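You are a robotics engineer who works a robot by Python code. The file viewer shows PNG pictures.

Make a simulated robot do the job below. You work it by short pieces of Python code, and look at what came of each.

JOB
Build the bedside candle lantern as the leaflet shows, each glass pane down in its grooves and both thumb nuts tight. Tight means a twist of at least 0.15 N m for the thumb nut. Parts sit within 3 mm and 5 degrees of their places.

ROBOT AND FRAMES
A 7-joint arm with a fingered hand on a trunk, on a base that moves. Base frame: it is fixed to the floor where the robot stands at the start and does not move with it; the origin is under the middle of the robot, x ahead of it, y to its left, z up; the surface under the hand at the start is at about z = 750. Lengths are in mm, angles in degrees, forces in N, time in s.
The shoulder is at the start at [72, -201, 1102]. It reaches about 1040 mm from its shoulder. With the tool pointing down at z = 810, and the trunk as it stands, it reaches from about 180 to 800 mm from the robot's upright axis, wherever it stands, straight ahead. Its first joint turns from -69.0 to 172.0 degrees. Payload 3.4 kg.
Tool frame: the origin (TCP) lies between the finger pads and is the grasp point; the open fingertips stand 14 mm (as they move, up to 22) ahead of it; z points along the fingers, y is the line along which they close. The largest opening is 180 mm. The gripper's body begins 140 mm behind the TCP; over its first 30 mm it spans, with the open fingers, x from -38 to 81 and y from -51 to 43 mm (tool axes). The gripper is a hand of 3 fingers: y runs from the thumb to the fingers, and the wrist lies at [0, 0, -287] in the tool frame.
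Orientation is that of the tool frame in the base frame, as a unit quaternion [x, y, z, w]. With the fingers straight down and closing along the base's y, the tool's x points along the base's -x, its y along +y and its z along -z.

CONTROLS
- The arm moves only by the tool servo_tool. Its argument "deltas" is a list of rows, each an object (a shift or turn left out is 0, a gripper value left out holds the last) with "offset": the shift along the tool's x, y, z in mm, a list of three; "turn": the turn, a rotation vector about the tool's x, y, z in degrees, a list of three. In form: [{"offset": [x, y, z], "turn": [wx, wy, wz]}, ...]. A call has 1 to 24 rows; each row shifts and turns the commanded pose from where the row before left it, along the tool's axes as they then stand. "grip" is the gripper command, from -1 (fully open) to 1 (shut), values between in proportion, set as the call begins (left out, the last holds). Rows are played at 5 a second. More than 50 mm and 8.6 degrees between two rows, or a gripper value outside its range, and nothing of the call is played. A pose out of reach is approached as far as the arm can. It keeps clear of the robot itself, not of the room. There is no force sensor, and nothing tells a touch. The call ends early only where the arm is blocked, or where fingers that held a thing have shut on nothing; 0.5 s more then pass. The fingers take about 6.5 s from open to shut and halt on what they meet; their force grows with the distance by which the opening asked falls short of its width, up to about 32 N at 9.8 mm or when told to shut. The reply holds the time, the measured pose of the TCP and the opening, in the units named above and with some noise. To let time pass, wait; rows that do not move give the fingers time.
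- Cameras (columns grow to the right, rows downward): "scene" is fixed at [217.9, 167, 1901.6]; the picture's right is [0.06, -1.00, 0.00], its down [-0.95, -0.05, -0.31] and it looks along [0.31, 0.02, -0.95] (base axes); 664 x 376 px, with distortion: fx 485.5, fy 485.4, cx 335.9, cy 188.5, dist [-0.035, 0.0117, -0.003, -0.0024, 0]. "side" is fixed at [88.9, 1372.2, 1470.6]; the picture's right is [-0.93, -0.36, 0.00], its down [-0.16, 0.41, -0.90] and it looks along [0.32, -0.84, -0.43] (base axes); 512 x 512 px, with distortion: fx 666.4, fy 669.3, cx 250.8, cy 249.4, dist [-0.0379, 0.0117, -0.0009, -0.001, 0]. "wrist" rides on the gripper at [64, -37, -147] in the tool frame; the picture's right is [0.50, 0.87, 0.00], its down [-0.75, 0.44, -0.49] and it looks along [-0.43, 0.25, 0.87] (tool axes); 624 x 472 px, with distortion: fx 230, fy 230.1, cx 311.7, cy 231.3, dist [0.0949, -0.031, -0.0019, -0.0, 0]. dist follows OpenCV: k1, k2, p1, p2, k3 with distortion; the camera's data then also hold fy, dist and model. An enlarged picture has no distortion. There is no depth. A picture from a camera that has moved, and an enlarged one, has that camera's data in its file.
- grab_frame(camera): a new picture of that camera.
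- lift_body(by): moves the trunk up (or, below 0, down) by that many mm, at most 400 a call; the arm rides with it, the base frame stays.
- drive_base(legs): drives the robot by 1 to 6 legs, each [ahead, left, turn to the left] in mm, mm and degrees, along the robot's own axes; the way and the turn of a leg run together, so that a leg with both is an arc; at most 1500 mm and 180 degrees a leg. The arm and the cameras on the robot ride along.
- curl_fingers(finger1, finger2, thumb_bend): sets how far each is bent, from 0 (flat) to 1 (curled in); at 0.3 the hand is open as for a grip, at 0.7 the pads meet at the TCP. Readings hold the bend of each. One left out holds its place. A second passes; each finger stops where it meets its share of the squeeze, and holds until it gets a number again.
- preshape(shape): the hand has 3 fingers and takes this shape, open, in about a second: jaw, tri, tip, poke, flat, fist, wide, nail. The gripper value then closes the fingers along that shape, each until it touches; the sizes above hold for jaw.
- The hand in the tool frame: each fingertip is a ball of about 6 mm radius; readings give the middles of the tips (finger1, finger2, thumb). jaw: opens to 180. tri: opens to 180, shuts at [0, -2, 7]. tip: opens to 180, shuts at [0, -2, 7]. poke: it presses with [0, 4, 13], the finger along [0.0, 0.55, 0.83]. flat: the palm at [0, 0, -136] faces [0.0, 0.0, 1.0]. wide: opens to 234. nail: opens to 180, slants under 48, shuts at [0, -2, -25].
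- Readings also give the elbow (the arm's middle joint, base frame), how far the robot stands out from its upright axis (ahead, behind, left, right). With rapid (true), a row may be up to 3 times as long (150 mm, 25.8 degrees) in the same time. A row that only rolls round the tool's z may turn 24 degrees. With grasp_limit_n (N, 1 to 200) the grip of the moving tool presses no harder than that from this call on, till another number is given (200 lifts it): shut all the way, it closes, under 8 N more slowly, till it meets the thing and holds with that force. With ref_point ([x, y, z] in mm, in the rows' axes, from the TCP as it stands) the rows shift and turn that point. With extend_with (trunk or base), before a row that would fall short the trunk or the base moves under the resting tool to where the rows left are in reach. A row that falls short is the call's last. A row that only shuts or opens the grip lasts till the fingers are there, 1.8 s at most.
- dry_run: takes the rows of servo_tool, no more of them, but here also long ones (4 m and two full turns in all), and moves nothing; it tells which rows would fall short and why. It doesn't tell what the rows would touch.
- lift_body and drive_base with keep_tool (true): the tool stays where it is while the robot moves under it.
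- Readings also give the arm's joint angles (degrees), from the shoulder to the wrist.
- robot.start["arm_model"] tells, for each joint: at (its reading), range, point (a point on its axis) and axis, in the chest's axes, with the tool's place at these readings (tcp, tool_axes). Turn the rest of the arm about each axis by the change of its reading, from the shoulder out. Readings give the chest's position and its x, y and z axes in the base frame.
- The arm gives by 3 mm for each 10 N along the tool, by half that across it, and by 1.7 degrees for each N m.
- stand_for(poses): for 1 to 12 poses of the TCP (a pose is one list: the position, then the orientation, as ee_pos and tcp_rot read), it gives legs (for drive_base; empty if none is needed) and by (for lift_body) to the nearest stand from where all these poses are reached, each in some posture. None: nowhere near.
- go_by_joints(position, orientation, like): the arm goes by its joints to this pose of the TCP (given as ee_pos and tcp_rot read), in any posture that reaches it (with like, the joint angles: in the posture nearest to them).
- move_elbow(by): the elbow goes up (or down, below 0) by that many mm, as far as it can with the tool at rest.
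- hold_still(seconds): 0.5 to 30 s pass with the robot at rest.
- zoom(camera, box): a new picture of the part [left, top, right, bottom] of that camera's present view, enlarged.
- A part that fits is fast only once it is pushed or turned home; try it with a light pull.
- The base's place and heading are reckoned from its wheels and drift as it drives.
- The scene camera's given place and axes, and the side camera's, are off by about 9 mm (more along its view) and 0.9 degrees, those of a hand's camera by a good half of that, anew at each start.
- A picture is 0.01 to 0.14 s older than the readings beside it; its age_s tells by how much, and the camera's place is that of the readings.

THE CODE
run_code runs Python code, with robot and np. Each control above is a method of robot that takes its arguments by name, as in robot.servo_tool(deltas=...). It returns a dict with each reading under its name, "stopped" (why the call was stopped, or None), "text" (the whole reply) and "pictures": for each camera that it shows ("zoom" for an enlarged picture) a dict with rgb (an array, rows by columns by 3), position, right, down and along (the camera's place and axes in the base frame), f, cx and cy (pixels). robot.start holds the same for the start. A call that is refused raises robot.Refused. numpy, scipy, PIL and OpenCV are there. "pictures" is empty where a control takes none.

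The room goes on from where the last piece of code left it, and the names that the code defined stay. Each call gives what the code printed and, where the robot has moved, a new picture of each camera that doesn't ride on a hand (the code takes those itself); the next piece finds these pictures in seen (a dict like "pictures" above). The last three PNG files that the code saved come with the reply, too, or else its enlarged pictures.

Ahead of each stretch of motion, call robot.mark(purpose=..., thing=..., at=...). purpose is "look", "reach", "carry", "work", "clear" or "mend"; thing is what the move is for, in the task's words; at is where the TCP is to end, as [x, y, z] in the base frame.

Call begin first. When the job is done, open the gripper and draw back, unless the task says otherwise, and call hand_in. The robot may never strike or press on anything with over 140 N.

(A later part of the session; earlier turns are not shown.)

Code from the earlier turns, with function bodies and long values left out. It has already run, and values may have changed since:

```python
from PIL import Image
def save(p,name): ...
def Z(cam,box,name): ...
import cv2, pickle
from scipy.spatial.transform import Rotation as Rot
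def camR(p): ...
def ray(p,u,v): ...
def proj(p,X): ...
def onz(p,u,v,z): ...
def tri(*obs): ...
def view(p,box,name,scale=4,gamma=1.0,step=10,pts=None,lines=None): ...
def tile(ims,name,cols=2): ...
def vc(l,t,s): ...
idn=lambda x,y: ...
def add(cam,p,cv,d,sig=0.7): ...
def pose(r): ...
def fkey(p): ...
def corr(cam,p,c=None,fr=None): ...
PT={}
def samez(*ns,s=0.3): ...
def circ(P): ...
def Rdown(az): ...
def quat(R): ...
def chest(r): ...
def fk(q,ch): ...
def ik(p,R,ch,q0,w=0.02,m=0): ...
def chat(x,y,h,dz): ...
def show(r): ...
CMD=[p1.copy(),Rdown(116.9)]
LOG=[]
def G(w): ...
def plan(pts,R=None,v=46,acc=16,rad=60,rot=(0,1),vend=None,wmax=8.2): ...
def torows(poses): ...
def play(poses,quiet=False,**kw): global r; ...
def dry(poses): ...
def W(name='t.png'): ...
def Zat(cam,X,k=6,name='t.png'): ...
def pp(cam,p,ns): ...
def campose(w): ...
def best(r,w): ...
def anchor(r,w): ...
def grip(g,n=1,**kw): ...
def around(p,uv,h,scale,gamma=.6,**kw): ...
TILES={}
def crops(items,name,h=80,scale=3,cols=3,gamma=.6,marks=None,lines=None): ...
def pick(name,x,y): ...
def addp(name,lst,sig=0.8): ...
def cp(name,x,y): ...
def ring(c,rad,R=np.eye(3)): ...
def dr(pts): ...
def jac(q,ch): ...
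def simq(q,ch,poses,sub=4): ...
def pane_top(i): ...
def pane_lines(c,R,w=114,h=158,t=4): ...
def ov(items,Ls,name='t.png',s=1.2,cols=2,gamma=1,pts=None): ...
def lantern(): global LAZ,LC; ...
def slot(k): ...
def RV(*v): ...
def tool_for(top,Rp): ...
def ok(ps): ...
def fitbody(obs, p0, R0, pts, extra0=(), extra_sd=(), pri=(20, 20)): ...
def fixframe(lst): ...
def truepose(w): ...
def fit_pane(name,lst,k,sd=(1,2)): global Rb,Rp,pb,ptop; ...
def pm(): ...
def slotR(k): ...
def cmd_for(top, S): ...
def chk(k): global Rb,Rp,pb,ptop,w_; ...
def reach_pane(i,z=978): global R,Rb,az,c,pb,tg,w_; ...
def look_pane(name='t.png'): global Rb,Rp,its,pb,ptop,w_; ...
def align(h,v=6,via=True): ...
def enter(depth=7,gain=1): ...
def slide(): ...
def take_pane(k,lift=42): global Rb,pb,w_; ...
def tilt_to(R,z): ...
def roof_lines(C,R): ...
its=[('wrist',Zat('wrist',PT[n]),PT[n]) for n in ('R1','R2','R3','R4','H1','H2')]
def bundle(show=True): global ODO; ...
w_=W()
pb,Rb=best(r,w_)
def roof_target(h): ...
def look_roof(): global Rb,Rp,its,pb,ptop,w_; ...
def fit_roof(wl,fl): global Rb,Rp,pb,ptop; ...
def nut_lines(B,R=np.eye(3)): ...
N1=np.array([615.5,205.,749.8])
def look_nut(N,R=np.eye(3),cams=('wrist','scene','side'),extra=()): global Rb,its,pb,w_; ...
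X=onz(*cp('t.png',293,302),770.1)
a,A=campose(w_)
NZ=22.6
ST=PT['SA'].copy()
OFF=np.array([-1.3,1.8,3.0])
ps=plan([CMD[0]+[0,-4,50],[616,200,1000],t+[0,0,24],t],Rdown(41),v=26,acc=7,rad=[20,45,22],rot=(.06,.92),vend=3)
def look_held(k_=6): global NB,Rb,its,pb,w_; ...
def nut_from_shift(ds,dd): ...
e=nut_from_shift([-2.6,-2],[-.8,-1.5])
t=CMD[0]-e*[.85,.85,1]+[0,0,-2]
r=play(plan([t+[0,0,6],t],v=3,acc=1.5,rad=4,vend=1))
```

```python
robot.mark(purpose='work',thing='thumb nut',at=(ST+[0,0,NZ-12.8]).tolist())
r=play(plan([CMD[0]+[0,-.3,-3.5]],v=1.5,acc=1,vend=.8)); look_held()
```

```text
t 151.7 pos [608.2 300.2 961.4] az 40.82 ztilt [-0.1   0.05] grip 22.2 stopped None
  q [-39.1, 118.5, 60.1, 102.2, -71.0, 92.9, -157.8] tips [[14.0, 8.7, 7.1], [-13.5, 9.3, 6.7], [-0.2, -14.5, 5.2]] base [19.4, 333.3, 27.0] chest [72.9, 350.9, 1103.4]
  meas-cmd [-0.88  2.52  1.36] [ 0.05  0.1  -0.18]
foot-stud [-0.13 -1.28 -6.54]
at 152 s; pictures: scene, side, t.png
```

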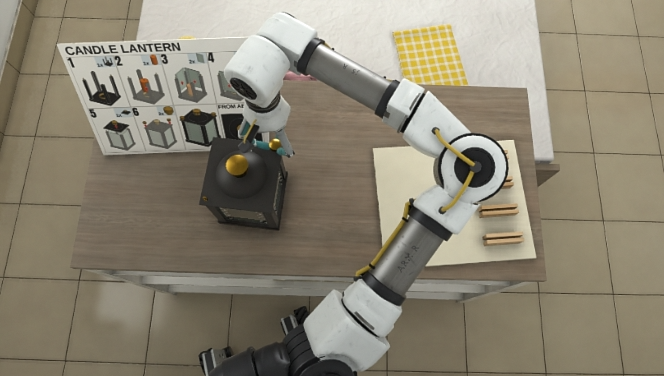

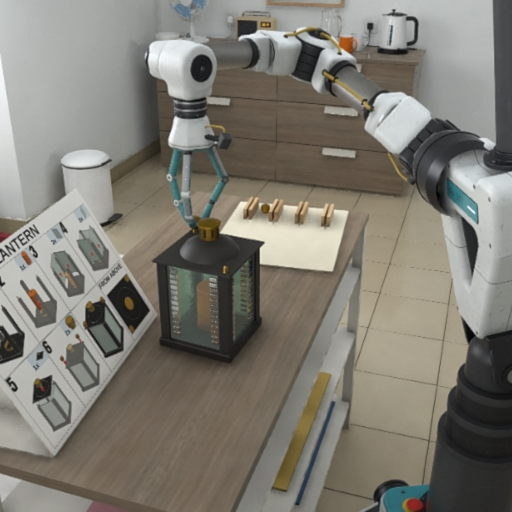

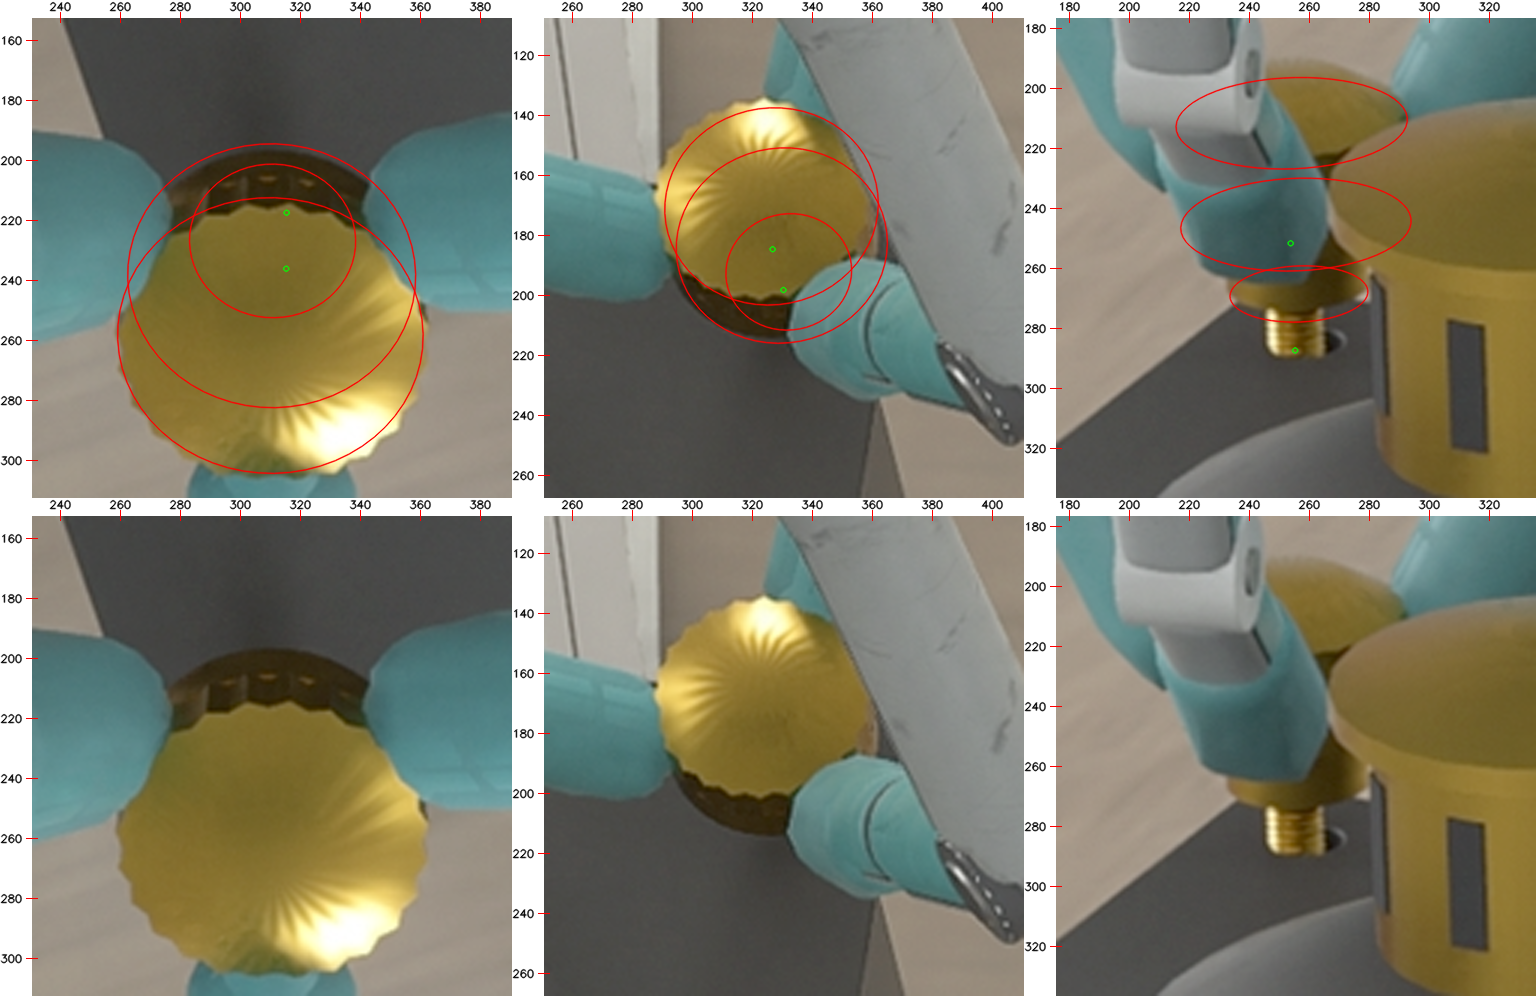

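```python
HIST=[]
def snap(label=''):
    global w_,pb,Rb
    w_=W(); pb,Rb=best(r,w_)
    HIST.append(dict(l=label,side=Zat('side',ST),scene=Zat('scene',ST),wrist=Z('wrist',[254,172,358,250],'t.png'),sL=Z('scene',[185,125,305,235],'t.png'),dL=Z('side',[145,210,275,370],'t.png'),pb=pb,cmd=CMD[0].copy(),r=r))
    print('tcp-stud',pb-ST,'meas-cmd',pb-CMD[0])
def hist(n=3):
    rows=[]
    for c_ in ('side','scene','wrist'):
        for h in HIST[-n:]:
            p=h[c_]
            if c_=='wrist': rows.append(view(p,[132,56,492,416],None,1,.8,40))
            else:
                q=corr(c_,p); rows.append(around(p,proj(q,ST)[0],60,3,.7,pts=proj(q,[ST-[0,0,12.8]]))[0])
    tile(rows,'t.png',min(n,len(HIST)))
snap('before')
r=play(plan([CMD[0]+[0,.3,-2.2]],v=1.5,acc=1,vend=.8)); snap('pressed'); hist()
```

```text
tcp-stud [-0.09 -1.27 16.06] meas-cmd [-1.19  1.69  2.28]
t 152.4 pos [605.9 300.9 960.5] az 40.82 ztilt [-0.1   0.05] grip 22.9 stopped None
  q [-39.2, 118.5, 60.0, 102.4, -71.1, 92.7, -157.6] tips [[14.0, 8.7, 7.1], [-13.5, 9.3, 6.7], [-0.2, -14.5, 5.2]] base [19.4, 333.3, 27.0] chest [73.1, 351.0, 1103.5]
  meas-cmd [-3.18  2.92  2.66] [ 0.05  0.1  -0.18]
tcp-stud [-1.47 -0.51 14.64] meas-cmd [-2.57  2.15  3.06]
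at 152 s; pictures: scene, side, t.png
```

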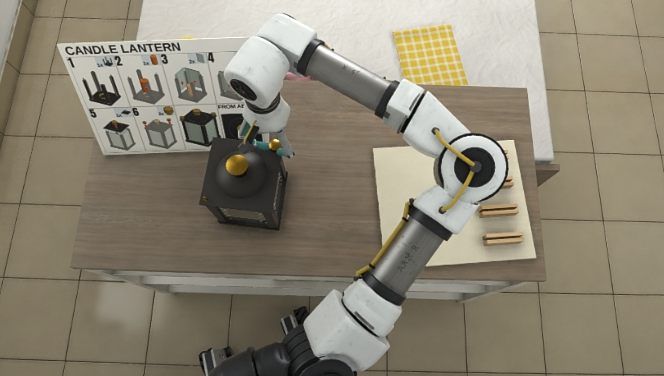

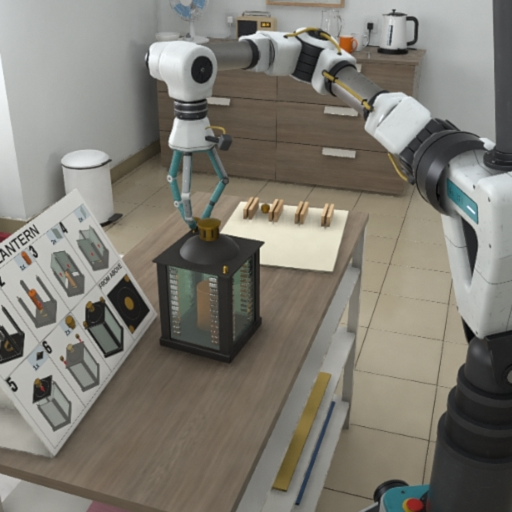

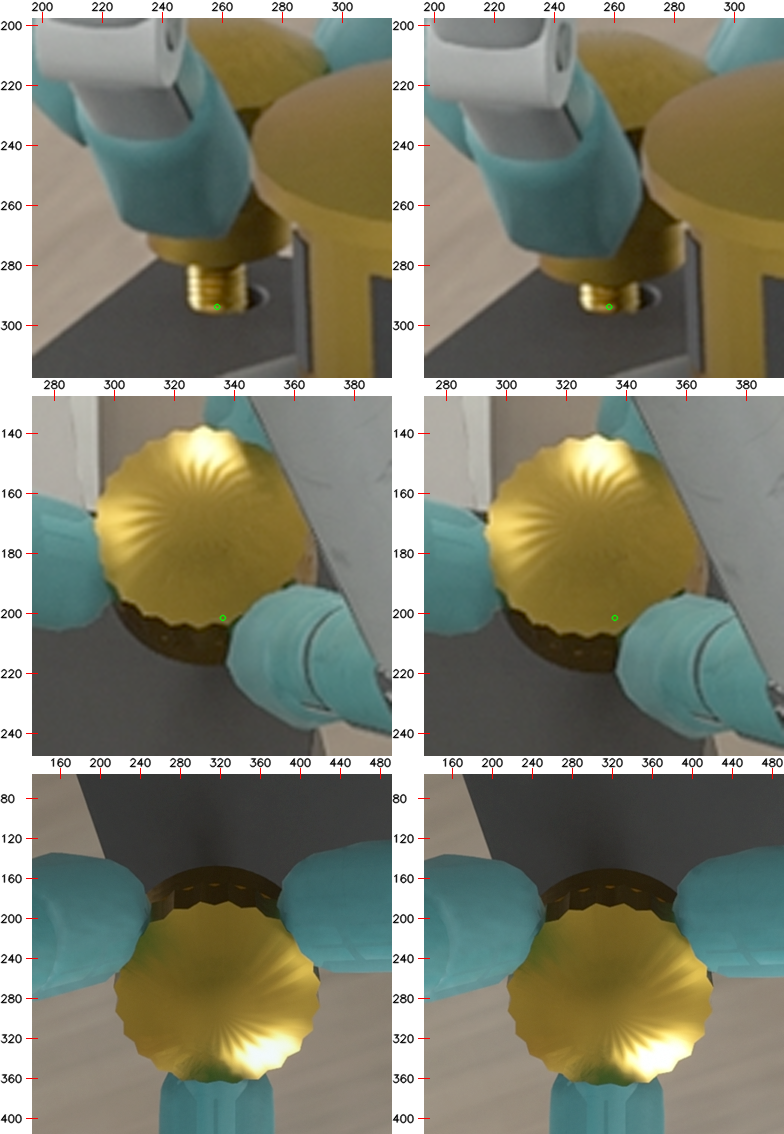

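```python
r=play(plan([CMD[0]+[.3,0,-3.5]],v=1.5,acc=1,vend=.8)); snap('pressed2'); hist()
```

```text
t 153.4 pos [606.8 300.8 958.9] az 40.82 ztilt [-0.06  0.15] grip 23.3 stopped None
  q [-39.3, 118.5, 59.8, 102.4, -71.2, 92.4, -157.7] tips [[14.6, 9.0, 5.0], [-13.5, 9.3, 6.7], [-0.2, -14.5, 5.2]] base [19.5, 333.3, 26.9] chest [72.7, 351.0, 1103.6]
  meas-cmd [-2.58  2.82  4.56] [ 0.15  0.06 -0.18]
tcp-stud [-0.81 -0.75 13.27] meas-cmd [-2.2   1.91  5.19]
at 153 s; pictures: scene, side, t.png
```

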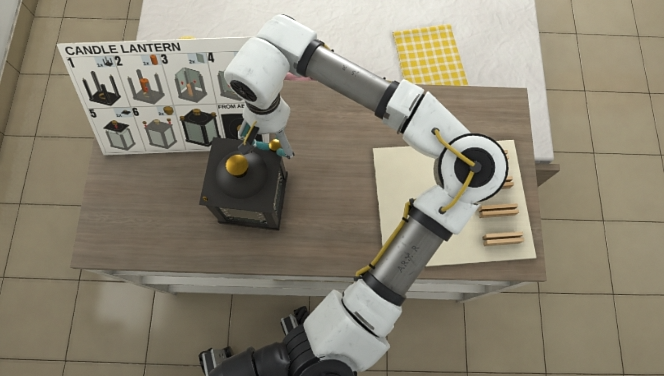

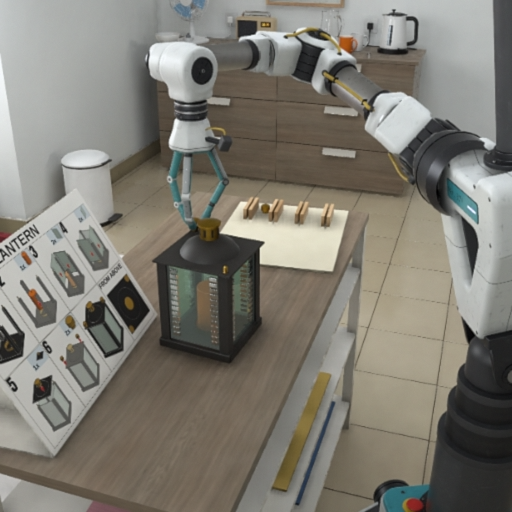

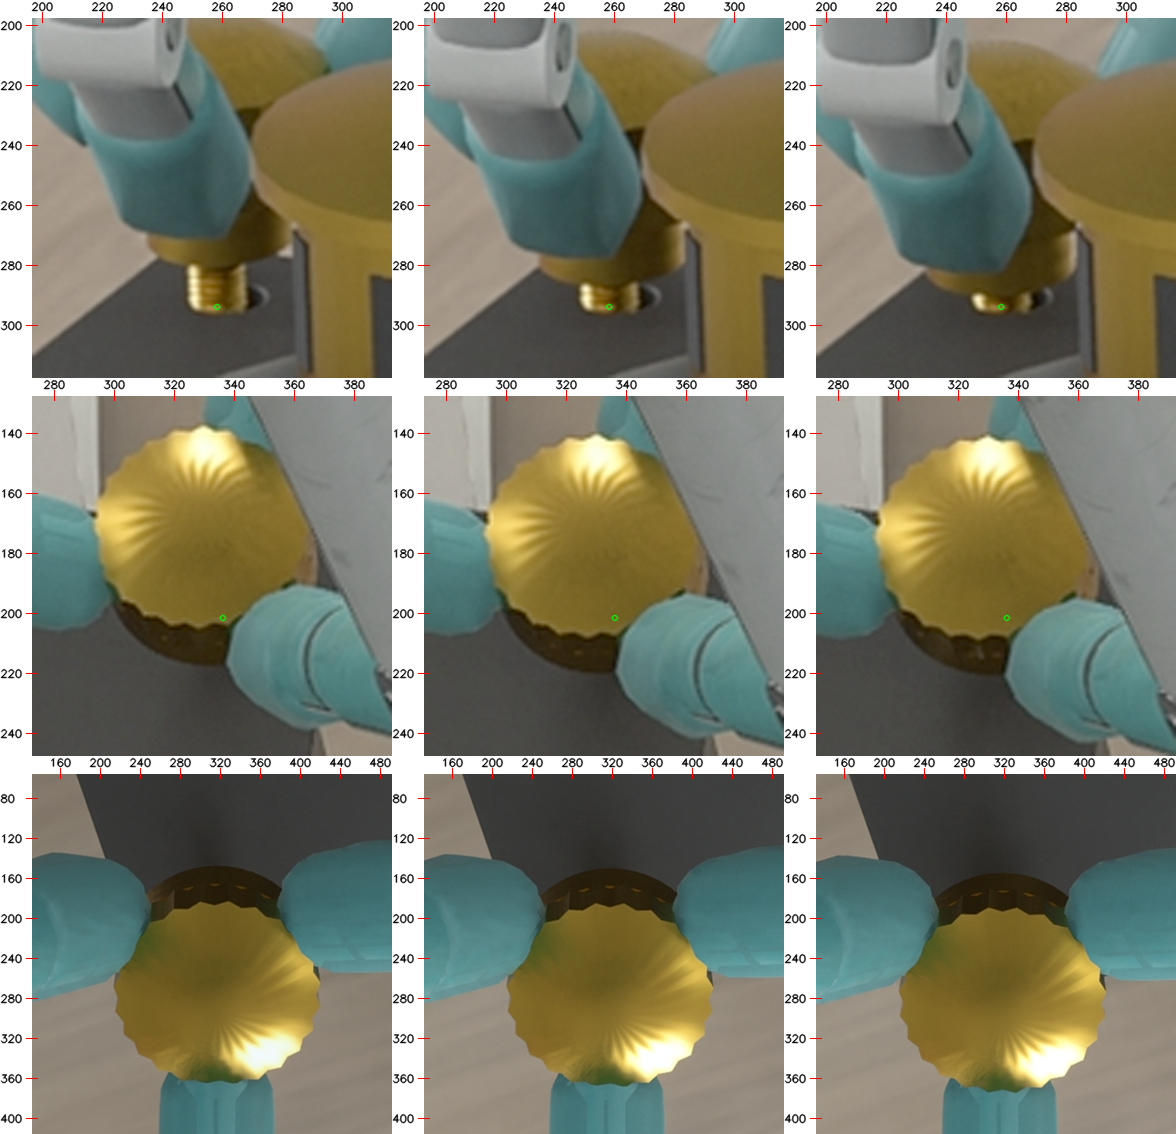

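```python
def roll(deg,step=20,**kw):
    global r
    n=int(np.ceil(abs(deg)/step))+1; w=np.ones(n); w[0]=w[-1]=.5; a=deg*w/w.sum()
    r=robot.servo_tool(deltas=[{'offset':[0,0,0],'turn':[0,0,float(x)]} for x in a],**kw); CMD[1]=CMD[1]@RV(0,0,deg)
    p,R_=pose(r); LOG.append((CMD[0].copy(),CMD[1].copy(),{k:v for k,v in r.items() if k!='pictures'})); show(r); print('  meas-cmd',p-CMD[0],np.degrees(Rot.from_matrix(R_@CMD[1].T).as_rotvec()))
    if r['stopped']: print(r['text']); raise RuntimeError('stopped')
roll(318); snap('turn1'); hist()
```

```text
t 157.3 pos [608.5 300.8 956.7] az 83.23 ztilt [0.24 0.22] grip 24.3 stopped None
  q [-17.8, 129.4, 27.1, 103.5, -57.9, 76.3, 152.2] tips [[14.1, 7.8, 6.5], [-14.9, 9.1, 6.4], [-0.2, -14.5, 5.2]] base [19.4, 333.3, 26.9] chest [72.2, 351.1, 1103.4]
  meas-cmd [-0.88  2.82  2.36] [ 0.21 -0.24  0.23]
tcp-stud [ 0.81  0.11 11.49] meas-cmd [-0.59  2.77  3.42]
at 157 s; pictures: scene, side, t.png
```

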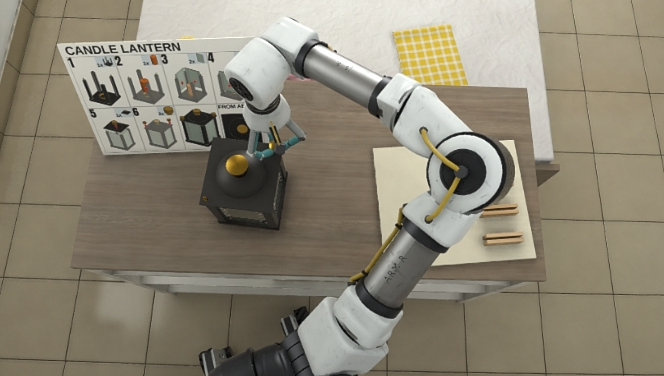

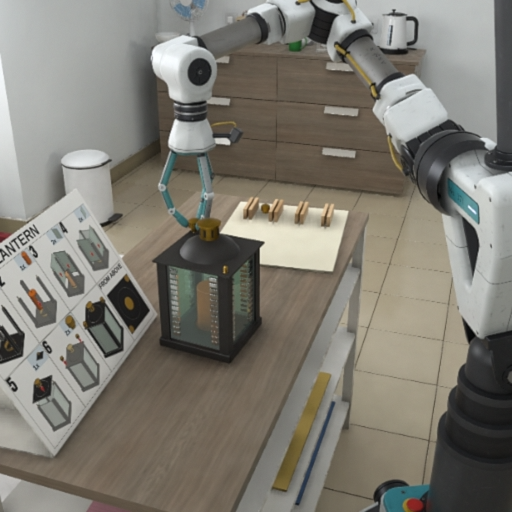

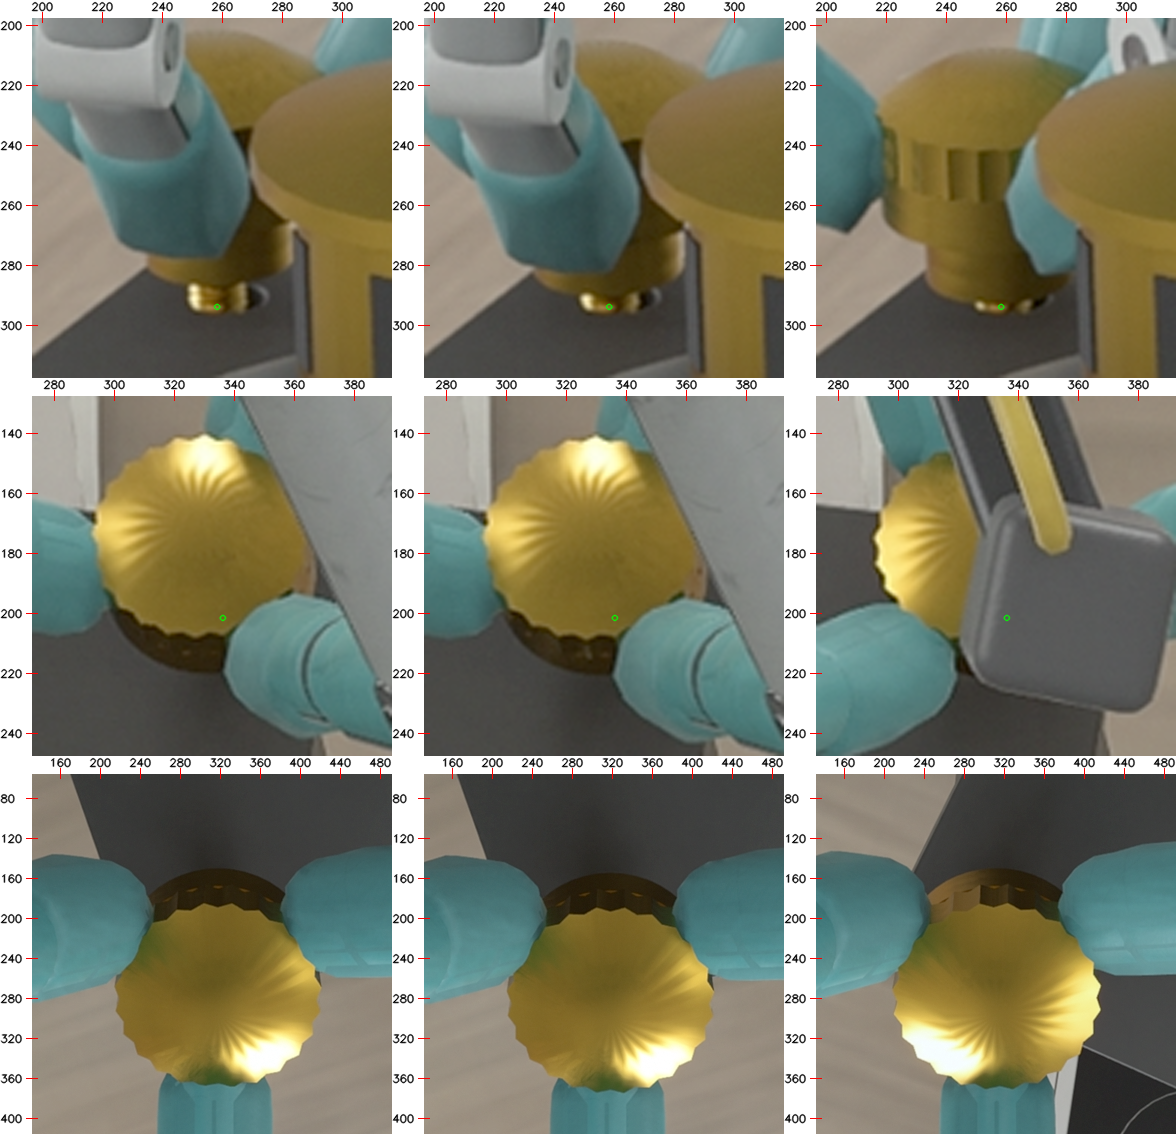

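```python
def roll(deg,step=22,wait=0,dz=None,**kw):
    global r
    n=int(np.ceil(abs(deg)/step))+1; w=np.ones(n); w[0]=w[-1]=.5; a=deg*w/w.sum()
    rows=[{'offset':[0,0,0],'turn':[0,0,0]}]*wait+[{'offset':[0,0,0],'turn':[0,0,float(x)]} for x in a]
    S=CMD[1]@RV(0,0,deg)
    if dz is not None: rows.append({'offset':(S.T@np.array(dz,float)).tolist(),'turn':[0,0,0]})
    r=robot.servo_tool(deltas=rows,**kw); CMD[1]=S
    if dz is not None: CMD[0]=CMD[0]+dz
    p,R_=pose(r); LOG.append((CMD[0].copy(),CMD[1].copy(),{k:v for k,v in r.items() if k!='pictures'})); show(r); print('  meas-cmd',p-CMD[0],np.degrees(Rot.from_matrix(R_@CMD[1].T).as_rotvec()))
    if r['stopped']: print(r['text']); raise RuntimeError('stopped')
roll(-316,wait=1,dz=[0,0,-.5],grip=G(35)); snap('back1'); hist()
```

```text
t 162.1 pos [608.3 300.3 955.6] az 39.18 ztilt [-0.26  0.25] grip 33.3 stopped None
  q [-39.9, 118.5, 59.5, 102.2, -71.3, 91.7, -156.1] tips [[21.0, 12.4, 8.4], [-20.9, 11.6, 8.6], [-0.3, -23.1, 8.2]] base [19.4, 333.3, 27.0] chest [71.8, 350.4, 1105.2]
  meas-cmd [-1.08  2.32  1.76] [0.25 0.26 0.18]
tcp-stud [ 0.42 -1.11  9.14] meas-cmd [-0.98  1.55  1.56]
at 162 s; pictures: scene, side, t.png
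```

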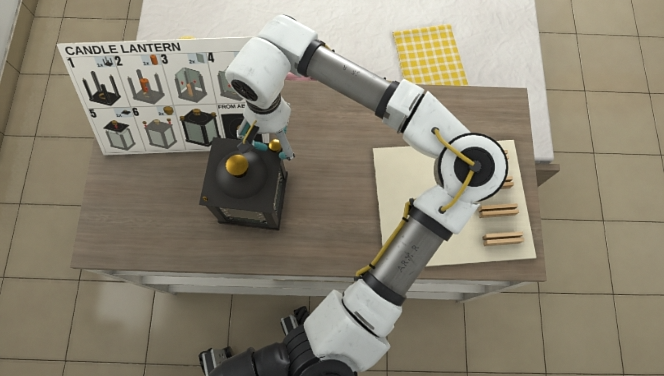

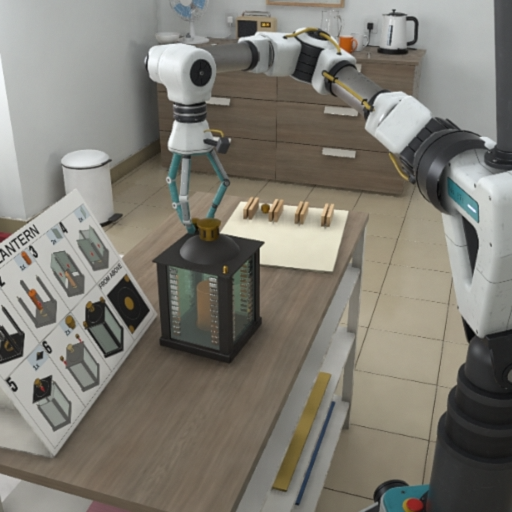

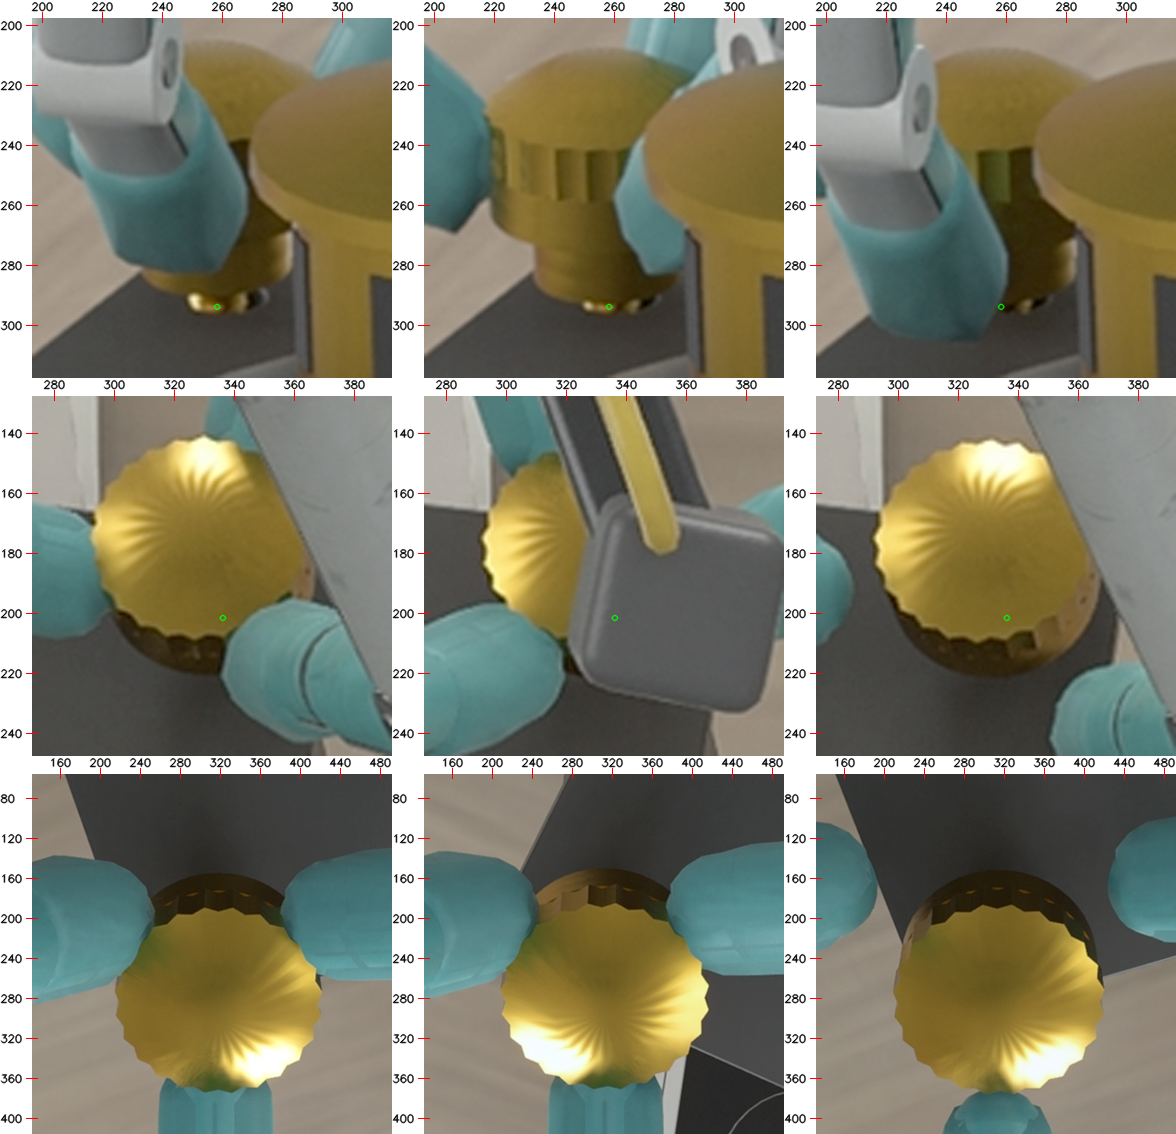

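```python
roll(316,wait=1,grip=1,grasp_limit_n=10); snap('turn2'); hist()
```

```text
t 166.7 pos [608.2 301.1 954.5] az 83.00 ztilt [-0.1   0.24] grip 19.4 stopped None
  q [-18.6, 128.8, 28.0, 103.6, -58.5, 76.5, 152.8] tips [[14.0, 8.1, 7.2], [-12.5, 9.0, 7.4], [0.0, -14.0, 7.4]] base [19.5, 333.3, 27.0] chest [73.4, 351.8, 1103.8]
  meas-cmd [-1.18  3.12  0.66] [0.24 0.1  0.  ]
tcp-stud [0.17 0.07 8.7 ] meas-cmd [-1.23  2.72  1.13]
at 167 s; pictures: scene, side, t.png
```

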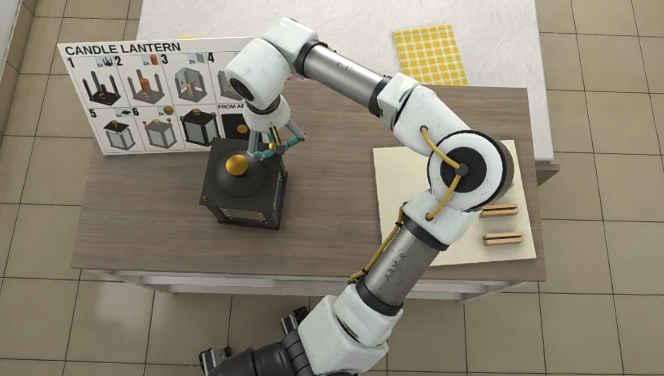

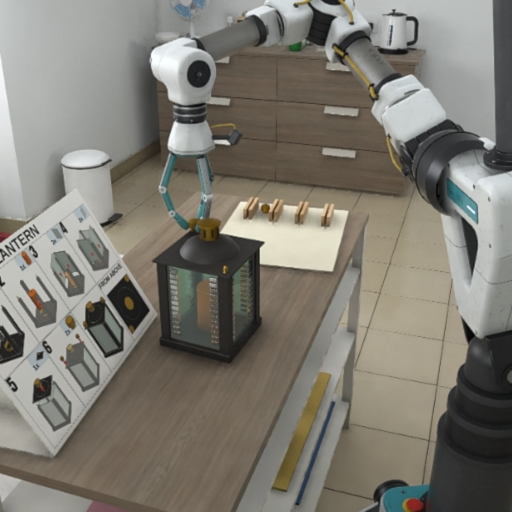

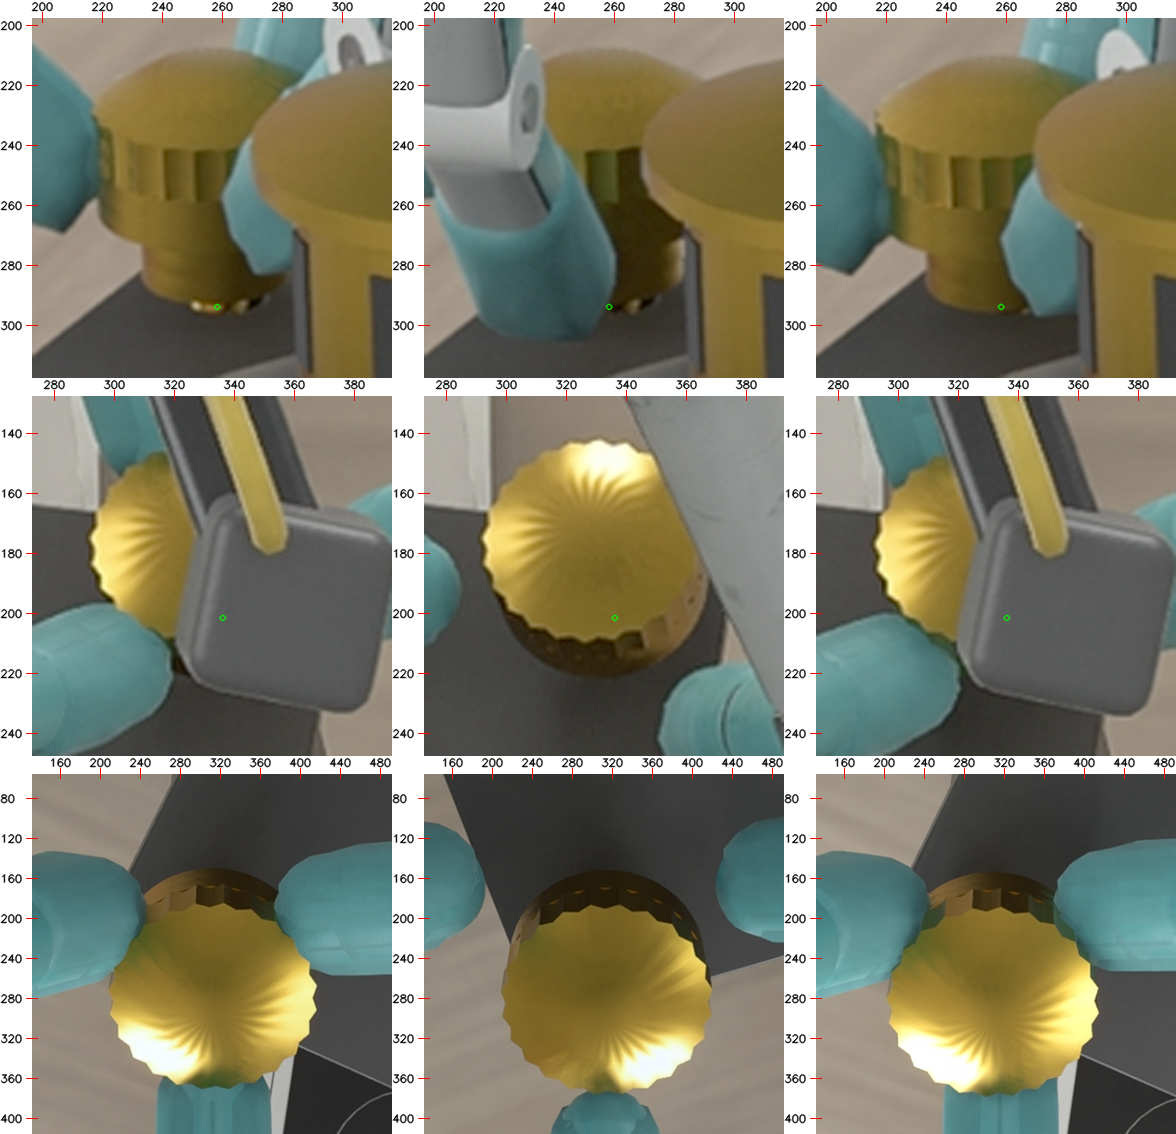

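```python
def shift(a,b,box):
    l,t,r_,b_=box; f=lambda p:cv2.GaussianBlur(np.asarray(p['rgb']).astype(np.float32).mean(2),(0,0),.8)
    A,B=f(a),f(b); M=np.array([[1,0,l],[0,1,t]],np.float32)
    cc,M=cv2.findTransformECC(np.ascontiguousarray(A[t:b_,l:r_]),B,M,cv2.MOTION_TRANSLATION,(3,100,1e-6),None,1); return M[:,2]-[l,t],round(cc,3)
def lantern_moved(h0,h1): return [shift(h0['dL'],h1['dL'],b)[0] for b in ([90,380,160,450],[280,430,350,490],[380,320,440,380])]
HL=lambda l:[h for h in HIST if h['l']==l][-1]
roll(-316,wait=1,grip=G(35)); snap('back2')
roll(316,wait=1,grip=1,grasp_limit_n=10); snap('turn3'); hist()
for a,b in (('turn1','turn2'),('turn2','turn3')): print(shift(HL(a)['side'],HL(b)['side'],[228,200,258,225]))
print(lantern_moved(HIST[0],HIST[-1]))
```

```text
t 171.6 pos [607.9 298.8 957.4] az 39.18 ztilt [0.05 0.1 ] grip 35.3 stopped None
  q [-39.8, 118.2, 59.8, 102.5, -71.7, 92.1, -156.0] tips [[19.9, 11.8, 6.4], [-19.7, 12.4, 7.3], [0.3, -22.9, 6.7]] base [19.4, 333.3, 27.0] chest [72.0, 351.5, 1106.6]
  meas-cmd [-1.48  0.82  3.56] [ 0.1  -0.05  0.18]
tcp-stud [-0.42 -2.09 10.98] meas-cmd [-1.82  0.56  3.41]
t 176.4 pos [609.3 299.8 955.5] az 82.78 ztilt [0.35 0.09] grip 22.2 stopped None
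  q [-18.4, 128.7, 28.1, 103.7, -58.9, 76.7, 153.1] tips [[15.2, 7.8, 7.1], [-13.1, 7.5, 7.3], [-0.1, -14.5, 6.3]] base [19.4, 333.3, 26.9] chest [74.3, 350.0, 1104.8]
  meas-cmd [-0.08  1.82  1.66] [ 0.09 -0.35 -0.22]
tcp-stud [ 1.34 -2.03  9.39] meas-cmd [-0.05  0.63  1.82]
(array([-0.18,  2.65]), 0.997)
(array([-0.75,  2.57]), 0.997)
[array([-0.02, -0.06]), array([-0.01,  0.03]), array([0.04, 0.04])]
at 176 s; pictures: scene, side, t.png
```

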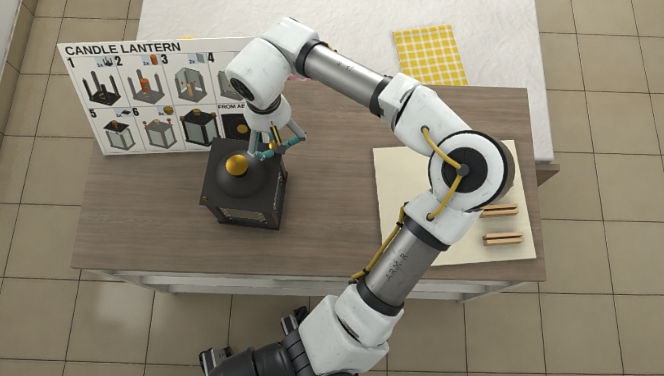

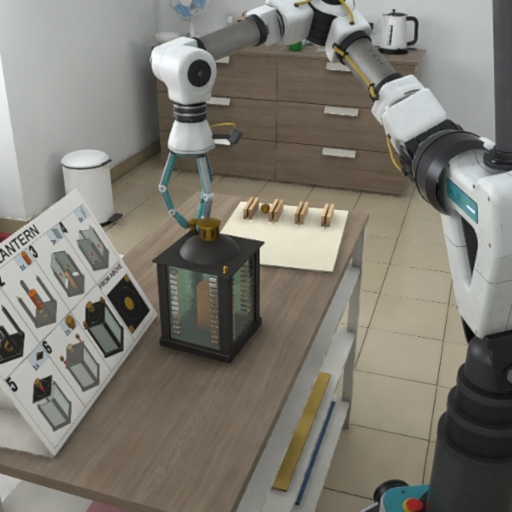

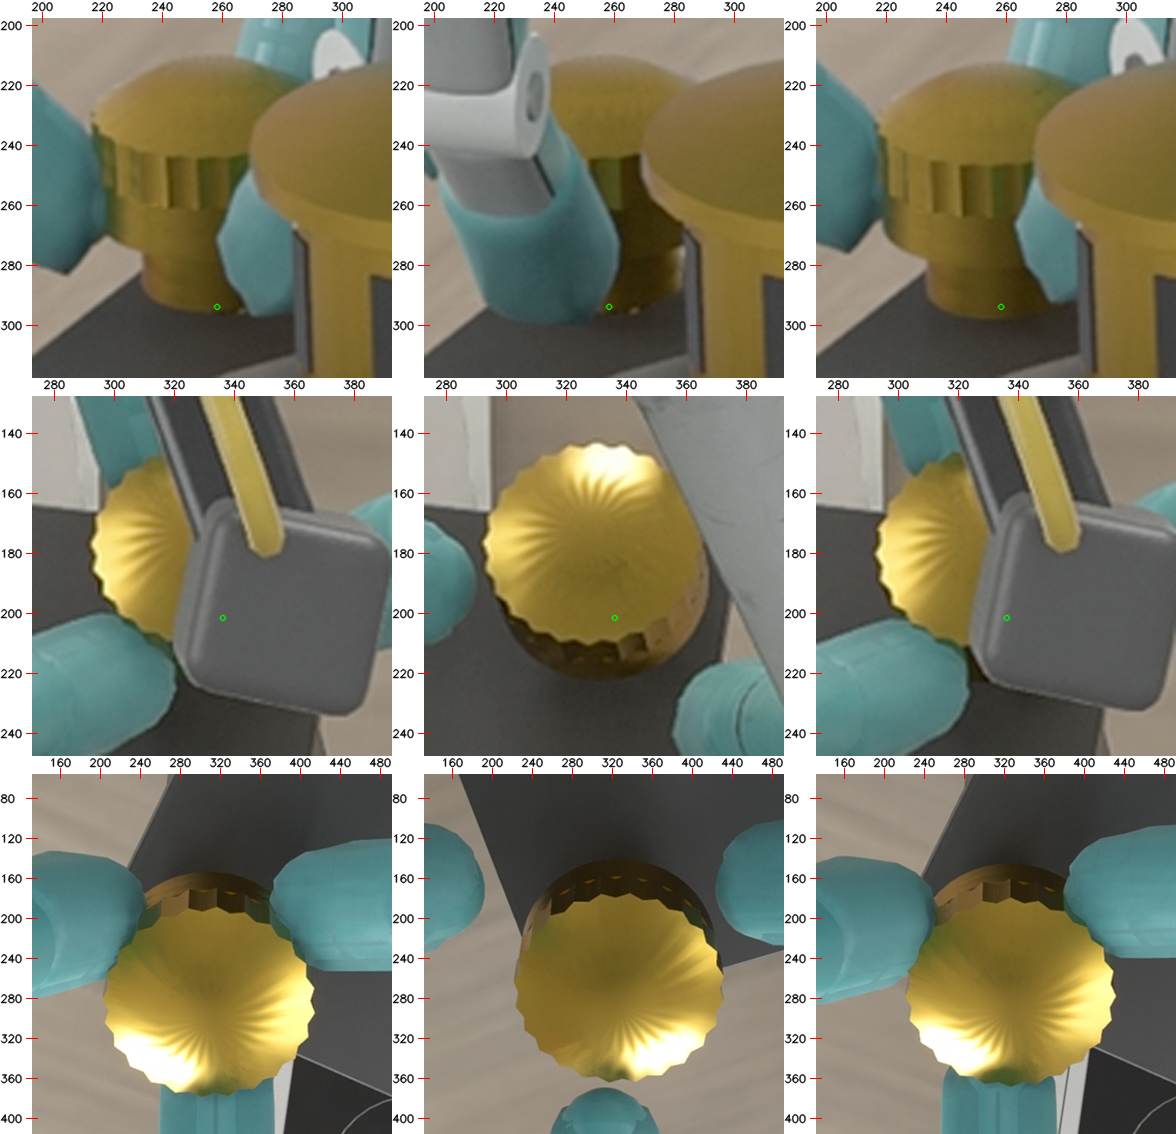

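```python
roll(-316,wait=1,dz=[-.3,1.0,-1.0],grip=G(35)); snap('back3')
roll(316,wait=1,grip=1,grasp_limit_n=10); snap('turn4'); hist()
print(shift(HL('turn3')['side'],HL('turn4')['side'],[228,203,258,228])); print(lantern_moved(HIST[0],HIST[-1]))
```

```text
t 181.2 pos [606.4 301.1 954.7] az 39.43 ztilt [-0.21  0.1 ] grip 33.9 stopped None
  q [-40.0, 118.4, 60.0, 102.4, -71.4, 92.0, -156.0] tips [[20.2, 11.1, 7.1], [-21.3, 12.1, 7.8], [0.3, -24.1, 6.8]] base [19.4, 333.3, 27.0] chest [71.8, 351.0, 1104.4]
  meas-cmd [-2.68  2.12  1.86] [0.1  0.21 0.43]
tcp-stud [-1.09  0.04  9.54] meas-cmd [-2.19  1.69  2.96]
t 185.8 pos [608.  299.1 954.6] az 83.23 ztilt [0. 0.] grip 19.6 stopped None
  q [-18.7, 128.9, 28.3, 103.7, -58.7, 76.7, 152.9] tips [[14.3, 8.7, 6.9], [-13.6, 8.4, 6.7], [-0.7, -15.4, 6.7]] base [19.4, 333.3, 26.9] chest [74.0, 351.1, 1104.3]
  meas-cmd [-1.08  0.12  1.76] [-0.    0.    0.23]
tcp-stud [-0.06 -1.47  8.36] meas-cmd [-1.16  0.19  1.78]
(array([-0.73,  2.75]), 0.997)
[array([ 0.03, -0.06]), array([-0.01,  0.  ]), array([0.04, 0.06])]
at 186 s; pictures: scene, side, t.png
```

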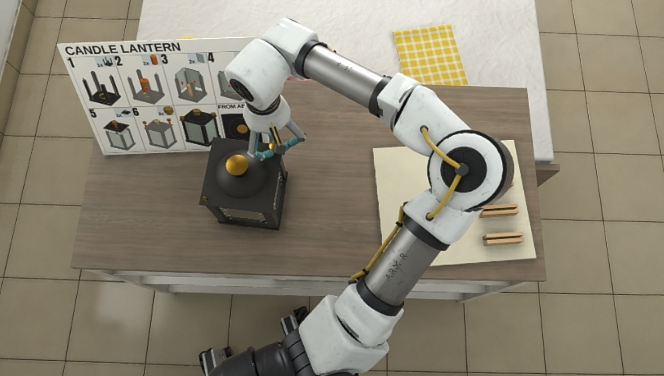

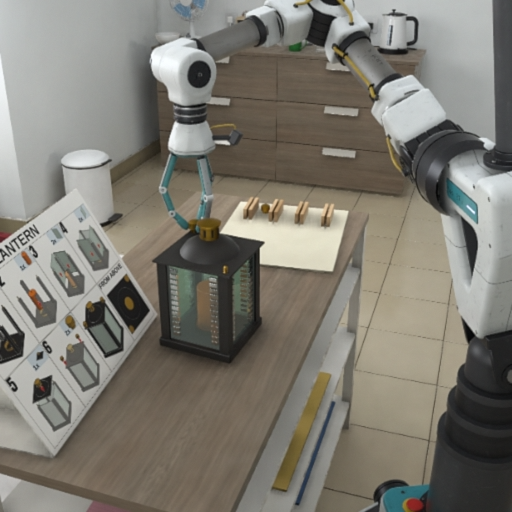

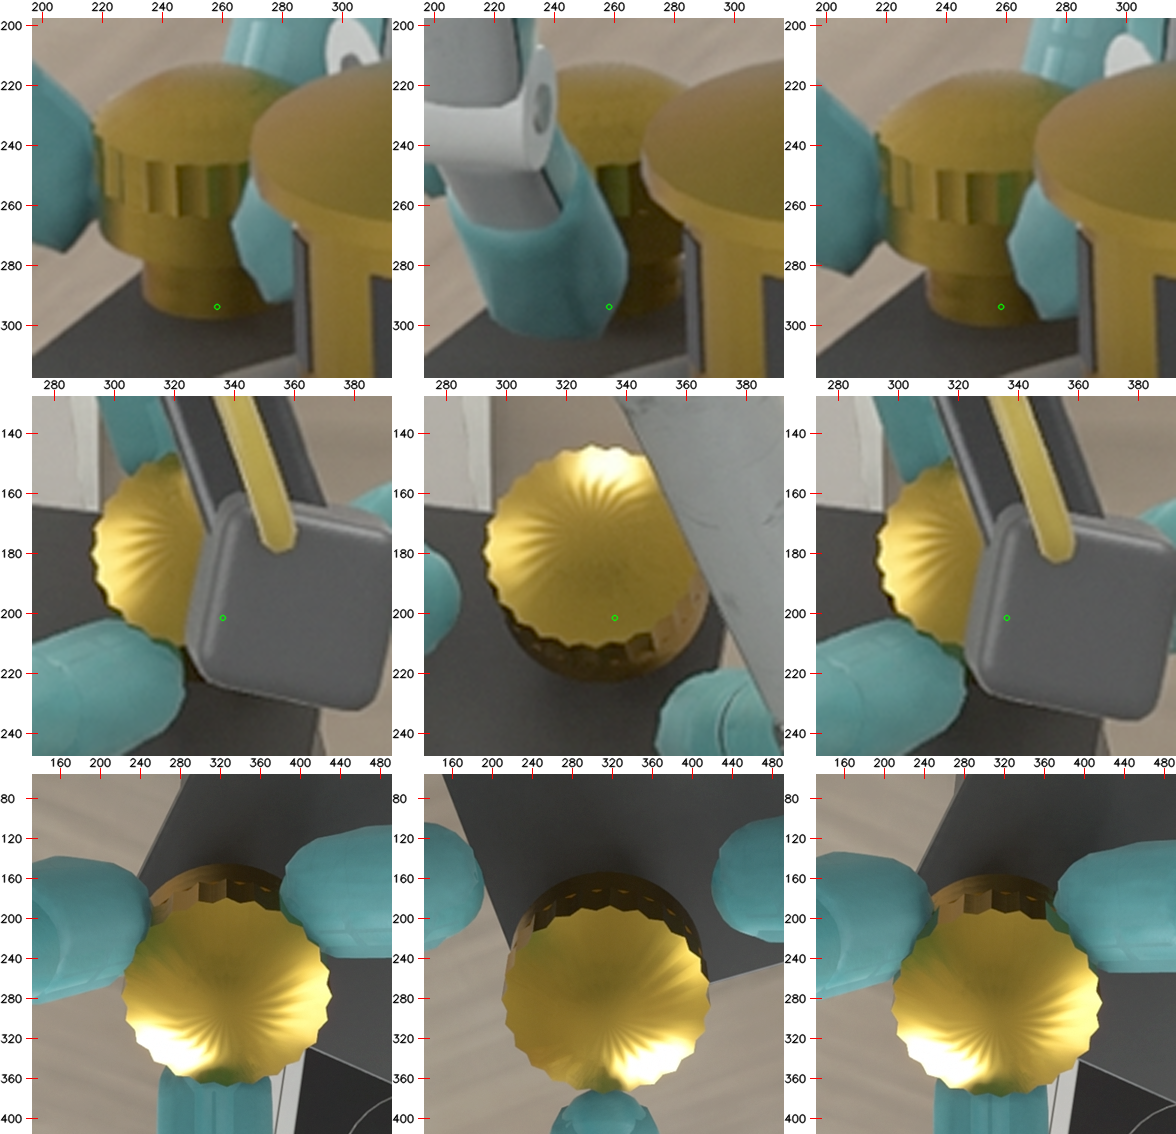

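```python
def knurl(h,dbg=False):
    p=corr('wrist',h['wrist'],fr=np.zeros(6)); a,A=campose(h['wrist']); s=np.arange(-18,18,.08); gx,gy=np.meshgrid(s,s)
    uv=proj(p,a+np.c_[gx.ravel(),gy.ravel(),np.full(gx.size,.5)]@A.T).astype(np.float32).reshape(len(s),len(s),2)
    im=cv2.remap(np.asarray(p['rgb']).astype(np.float32),uv[...,0],uv[...,1],cv2.INTER_CUBIC); g=np.clip(np.minimum(im[...,0],im[...,1])-im[...,2],25,55)
    c=np.zeros(2); th=np.radians(np.arange(0,360,.5)); rr=np.arange(9.5,15.5,.04)
    for it in range(4):
        X=(c[0]+np.outer(np.cos(th),rr)+18)/.08; Y=(c[1]+np.outer(np.sin(th),rr)+18)/.08
        v=cv2.remap(g,X.astype(np.float32),Y.astype(np.float32),cv2.INTER_LINEAR); R_=rr[0]+((v-25)/30).sum(1)*.04
        B=np.c_[np.ones_like(th),np.cos(th),np.sin(th)]; s_=np.linalg.lstsq(B,R_,rcond=None)[0]; c+=s_[1:]
    d=R_-B@s_; H=[(np.clip(d,-.6,.6)*np.exp(1j*n*th)).mean() for n in range(40)]; n=np.argmax(np.abs(H[15:]))+15
    return dict(c=c.round(2),r=round(s_[0],2),n=n,amp=round(2*abs(H[24]),2),phase=round(np.degrees(np.angle(H[24]))/24,2))
for h in HIST: print(h['l'],knurl(h))
roll(-316,wait=1,grip=G(35)); snap('back4')
roll(112,step=18,wait=1,grip=1,grasp_limit_n=10); snap('t5a'); hist()
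for h in HIST[-2:]: print(h['l'],knurl(h))
print(lantern_moved(HIST[0],HIST[-1]))
```

```text
before {'c': array([1.33, 0.56]), 'r': np.float64(11.75), 'n': np.int64(24), 'amp': np.float64(0.08), 'phase': np.float64(6.55)}
pressed {'c': array([1.17, 0.67]), 'r': np.float64(11.84), 'n': np.int64(23), 'amp': np.float64(0.07), 'phase': np.float64(-7.11)}
pressed2 {'c': array([0.66, 0.98]), 'r': np.float64(11.96), 'n': np.int64(23), 'amp': np.float64(0.07), 'phase': np.float64(-7.43)}
turn1 {'c': array([1.44, 0.49]), 'r': np.float64(11.93), 'n': np.int64(22), 'amp': np.float64(0.01), 'phase': np.float64(-5.55)}
back1 {'c': array([0.5, 0.3]), 'r': np.float64(12.3), 'n': np.int64(23), 'amp': np.float64(0.09), 'phase': np.float64(6.51)}
turn2 {'c': array([0.61, 0.46]), 'r': np.float64(12.22), 'n': np.int64(22), 'amp': np.float64(0.02), 'phase': np.float64(-5.12)}
back2 {'c': array([2.6 , 0.83]), 'r': np.float64(12.2), 'n': np.int64(23), 'amp': np.float64(0.11), 'phase': np.float64(5.44)}
turn3 {'c': array([2.73, 1.65]), 'r': np.float64(12.07), 'n': np.int64(23), 'amp': np.float64(0.02), 'phase': np.float64(5.06)}
back3 {'c': array([0.43, 0.2 ]), 'r': np.float64(12.19), 'n': np.int64(24), 'amp': np.float64(0.1), 'phase': np.float64(2.43)}
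turn4 {'c': array([0.66, 0.88]), 'r': np.float64(12.17), 'n': np.int64(23), 'amp': np.float64(0.01), 'phase': np.float64(-1.11)}
t 190.6 pos [606.9 301.5 954.8] az 39.33 ztilt [-0.16  0.2 ] grip 34.9 stopped None
  q [-41.1, 118.3, 61.1, 102.3, -71.8, 92.4, -155.9] tips [[20.8, 11.7, 8.1], [-20.4, 12.0, 6.8], [0.4, -23.8, 7.0]] base [19.4, 333.3, 27.0] chest [71.8, 350.1, 1105.5]
  meas-cmd [-2.18  2.52  1.96] [0.2  0.16 0.33]
tcp-stud [-0.55 -0.41  8.94] meas-cmd [-1.65  1.24  2.37]
t 193.8 pos [608.2 302.4 953.2] az 286.91 ztilt [-0.15  0.21] grip 21.4 stopped None
  q [-33.6, 120.3, 51.2, 102.7, -68.6, 88.2, -44.9] tips [[14.4, 8.3, 6.6], [-14.0, 8.7, 6.8], [-0.1, -14.7, 7.3]] base [19.5, 333.3, 27.0] chest [74.6, 351.6, 1104.3]
  meas-cmd [-0.88  3.42  0.36] [ 0.21  0.15 -0.09]
tcp-stud [0.12 0.41 7.2 ] meas-cmd [-0.98  2.07  0.62]
back4 {'c': array([-0.32,  0.09]), 'r': np.float64(12.23), 'n': np.int64(23), 'amp': np.float64(0.1), 'phase': np.float64(-0.55)}
t5a {'c': array([0.65, 0.9 ]), 'r': np.float64(12.49), 'n': np.int64(23), 'amp': np.float64(0.06), 'phase': np.float64(-5.17)}
[array([ 0.  , -0.04]), array([-0.04, -0.03]), array([0.04, 0.05])]
at 194 s; pictures: scene, side, t.png
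```

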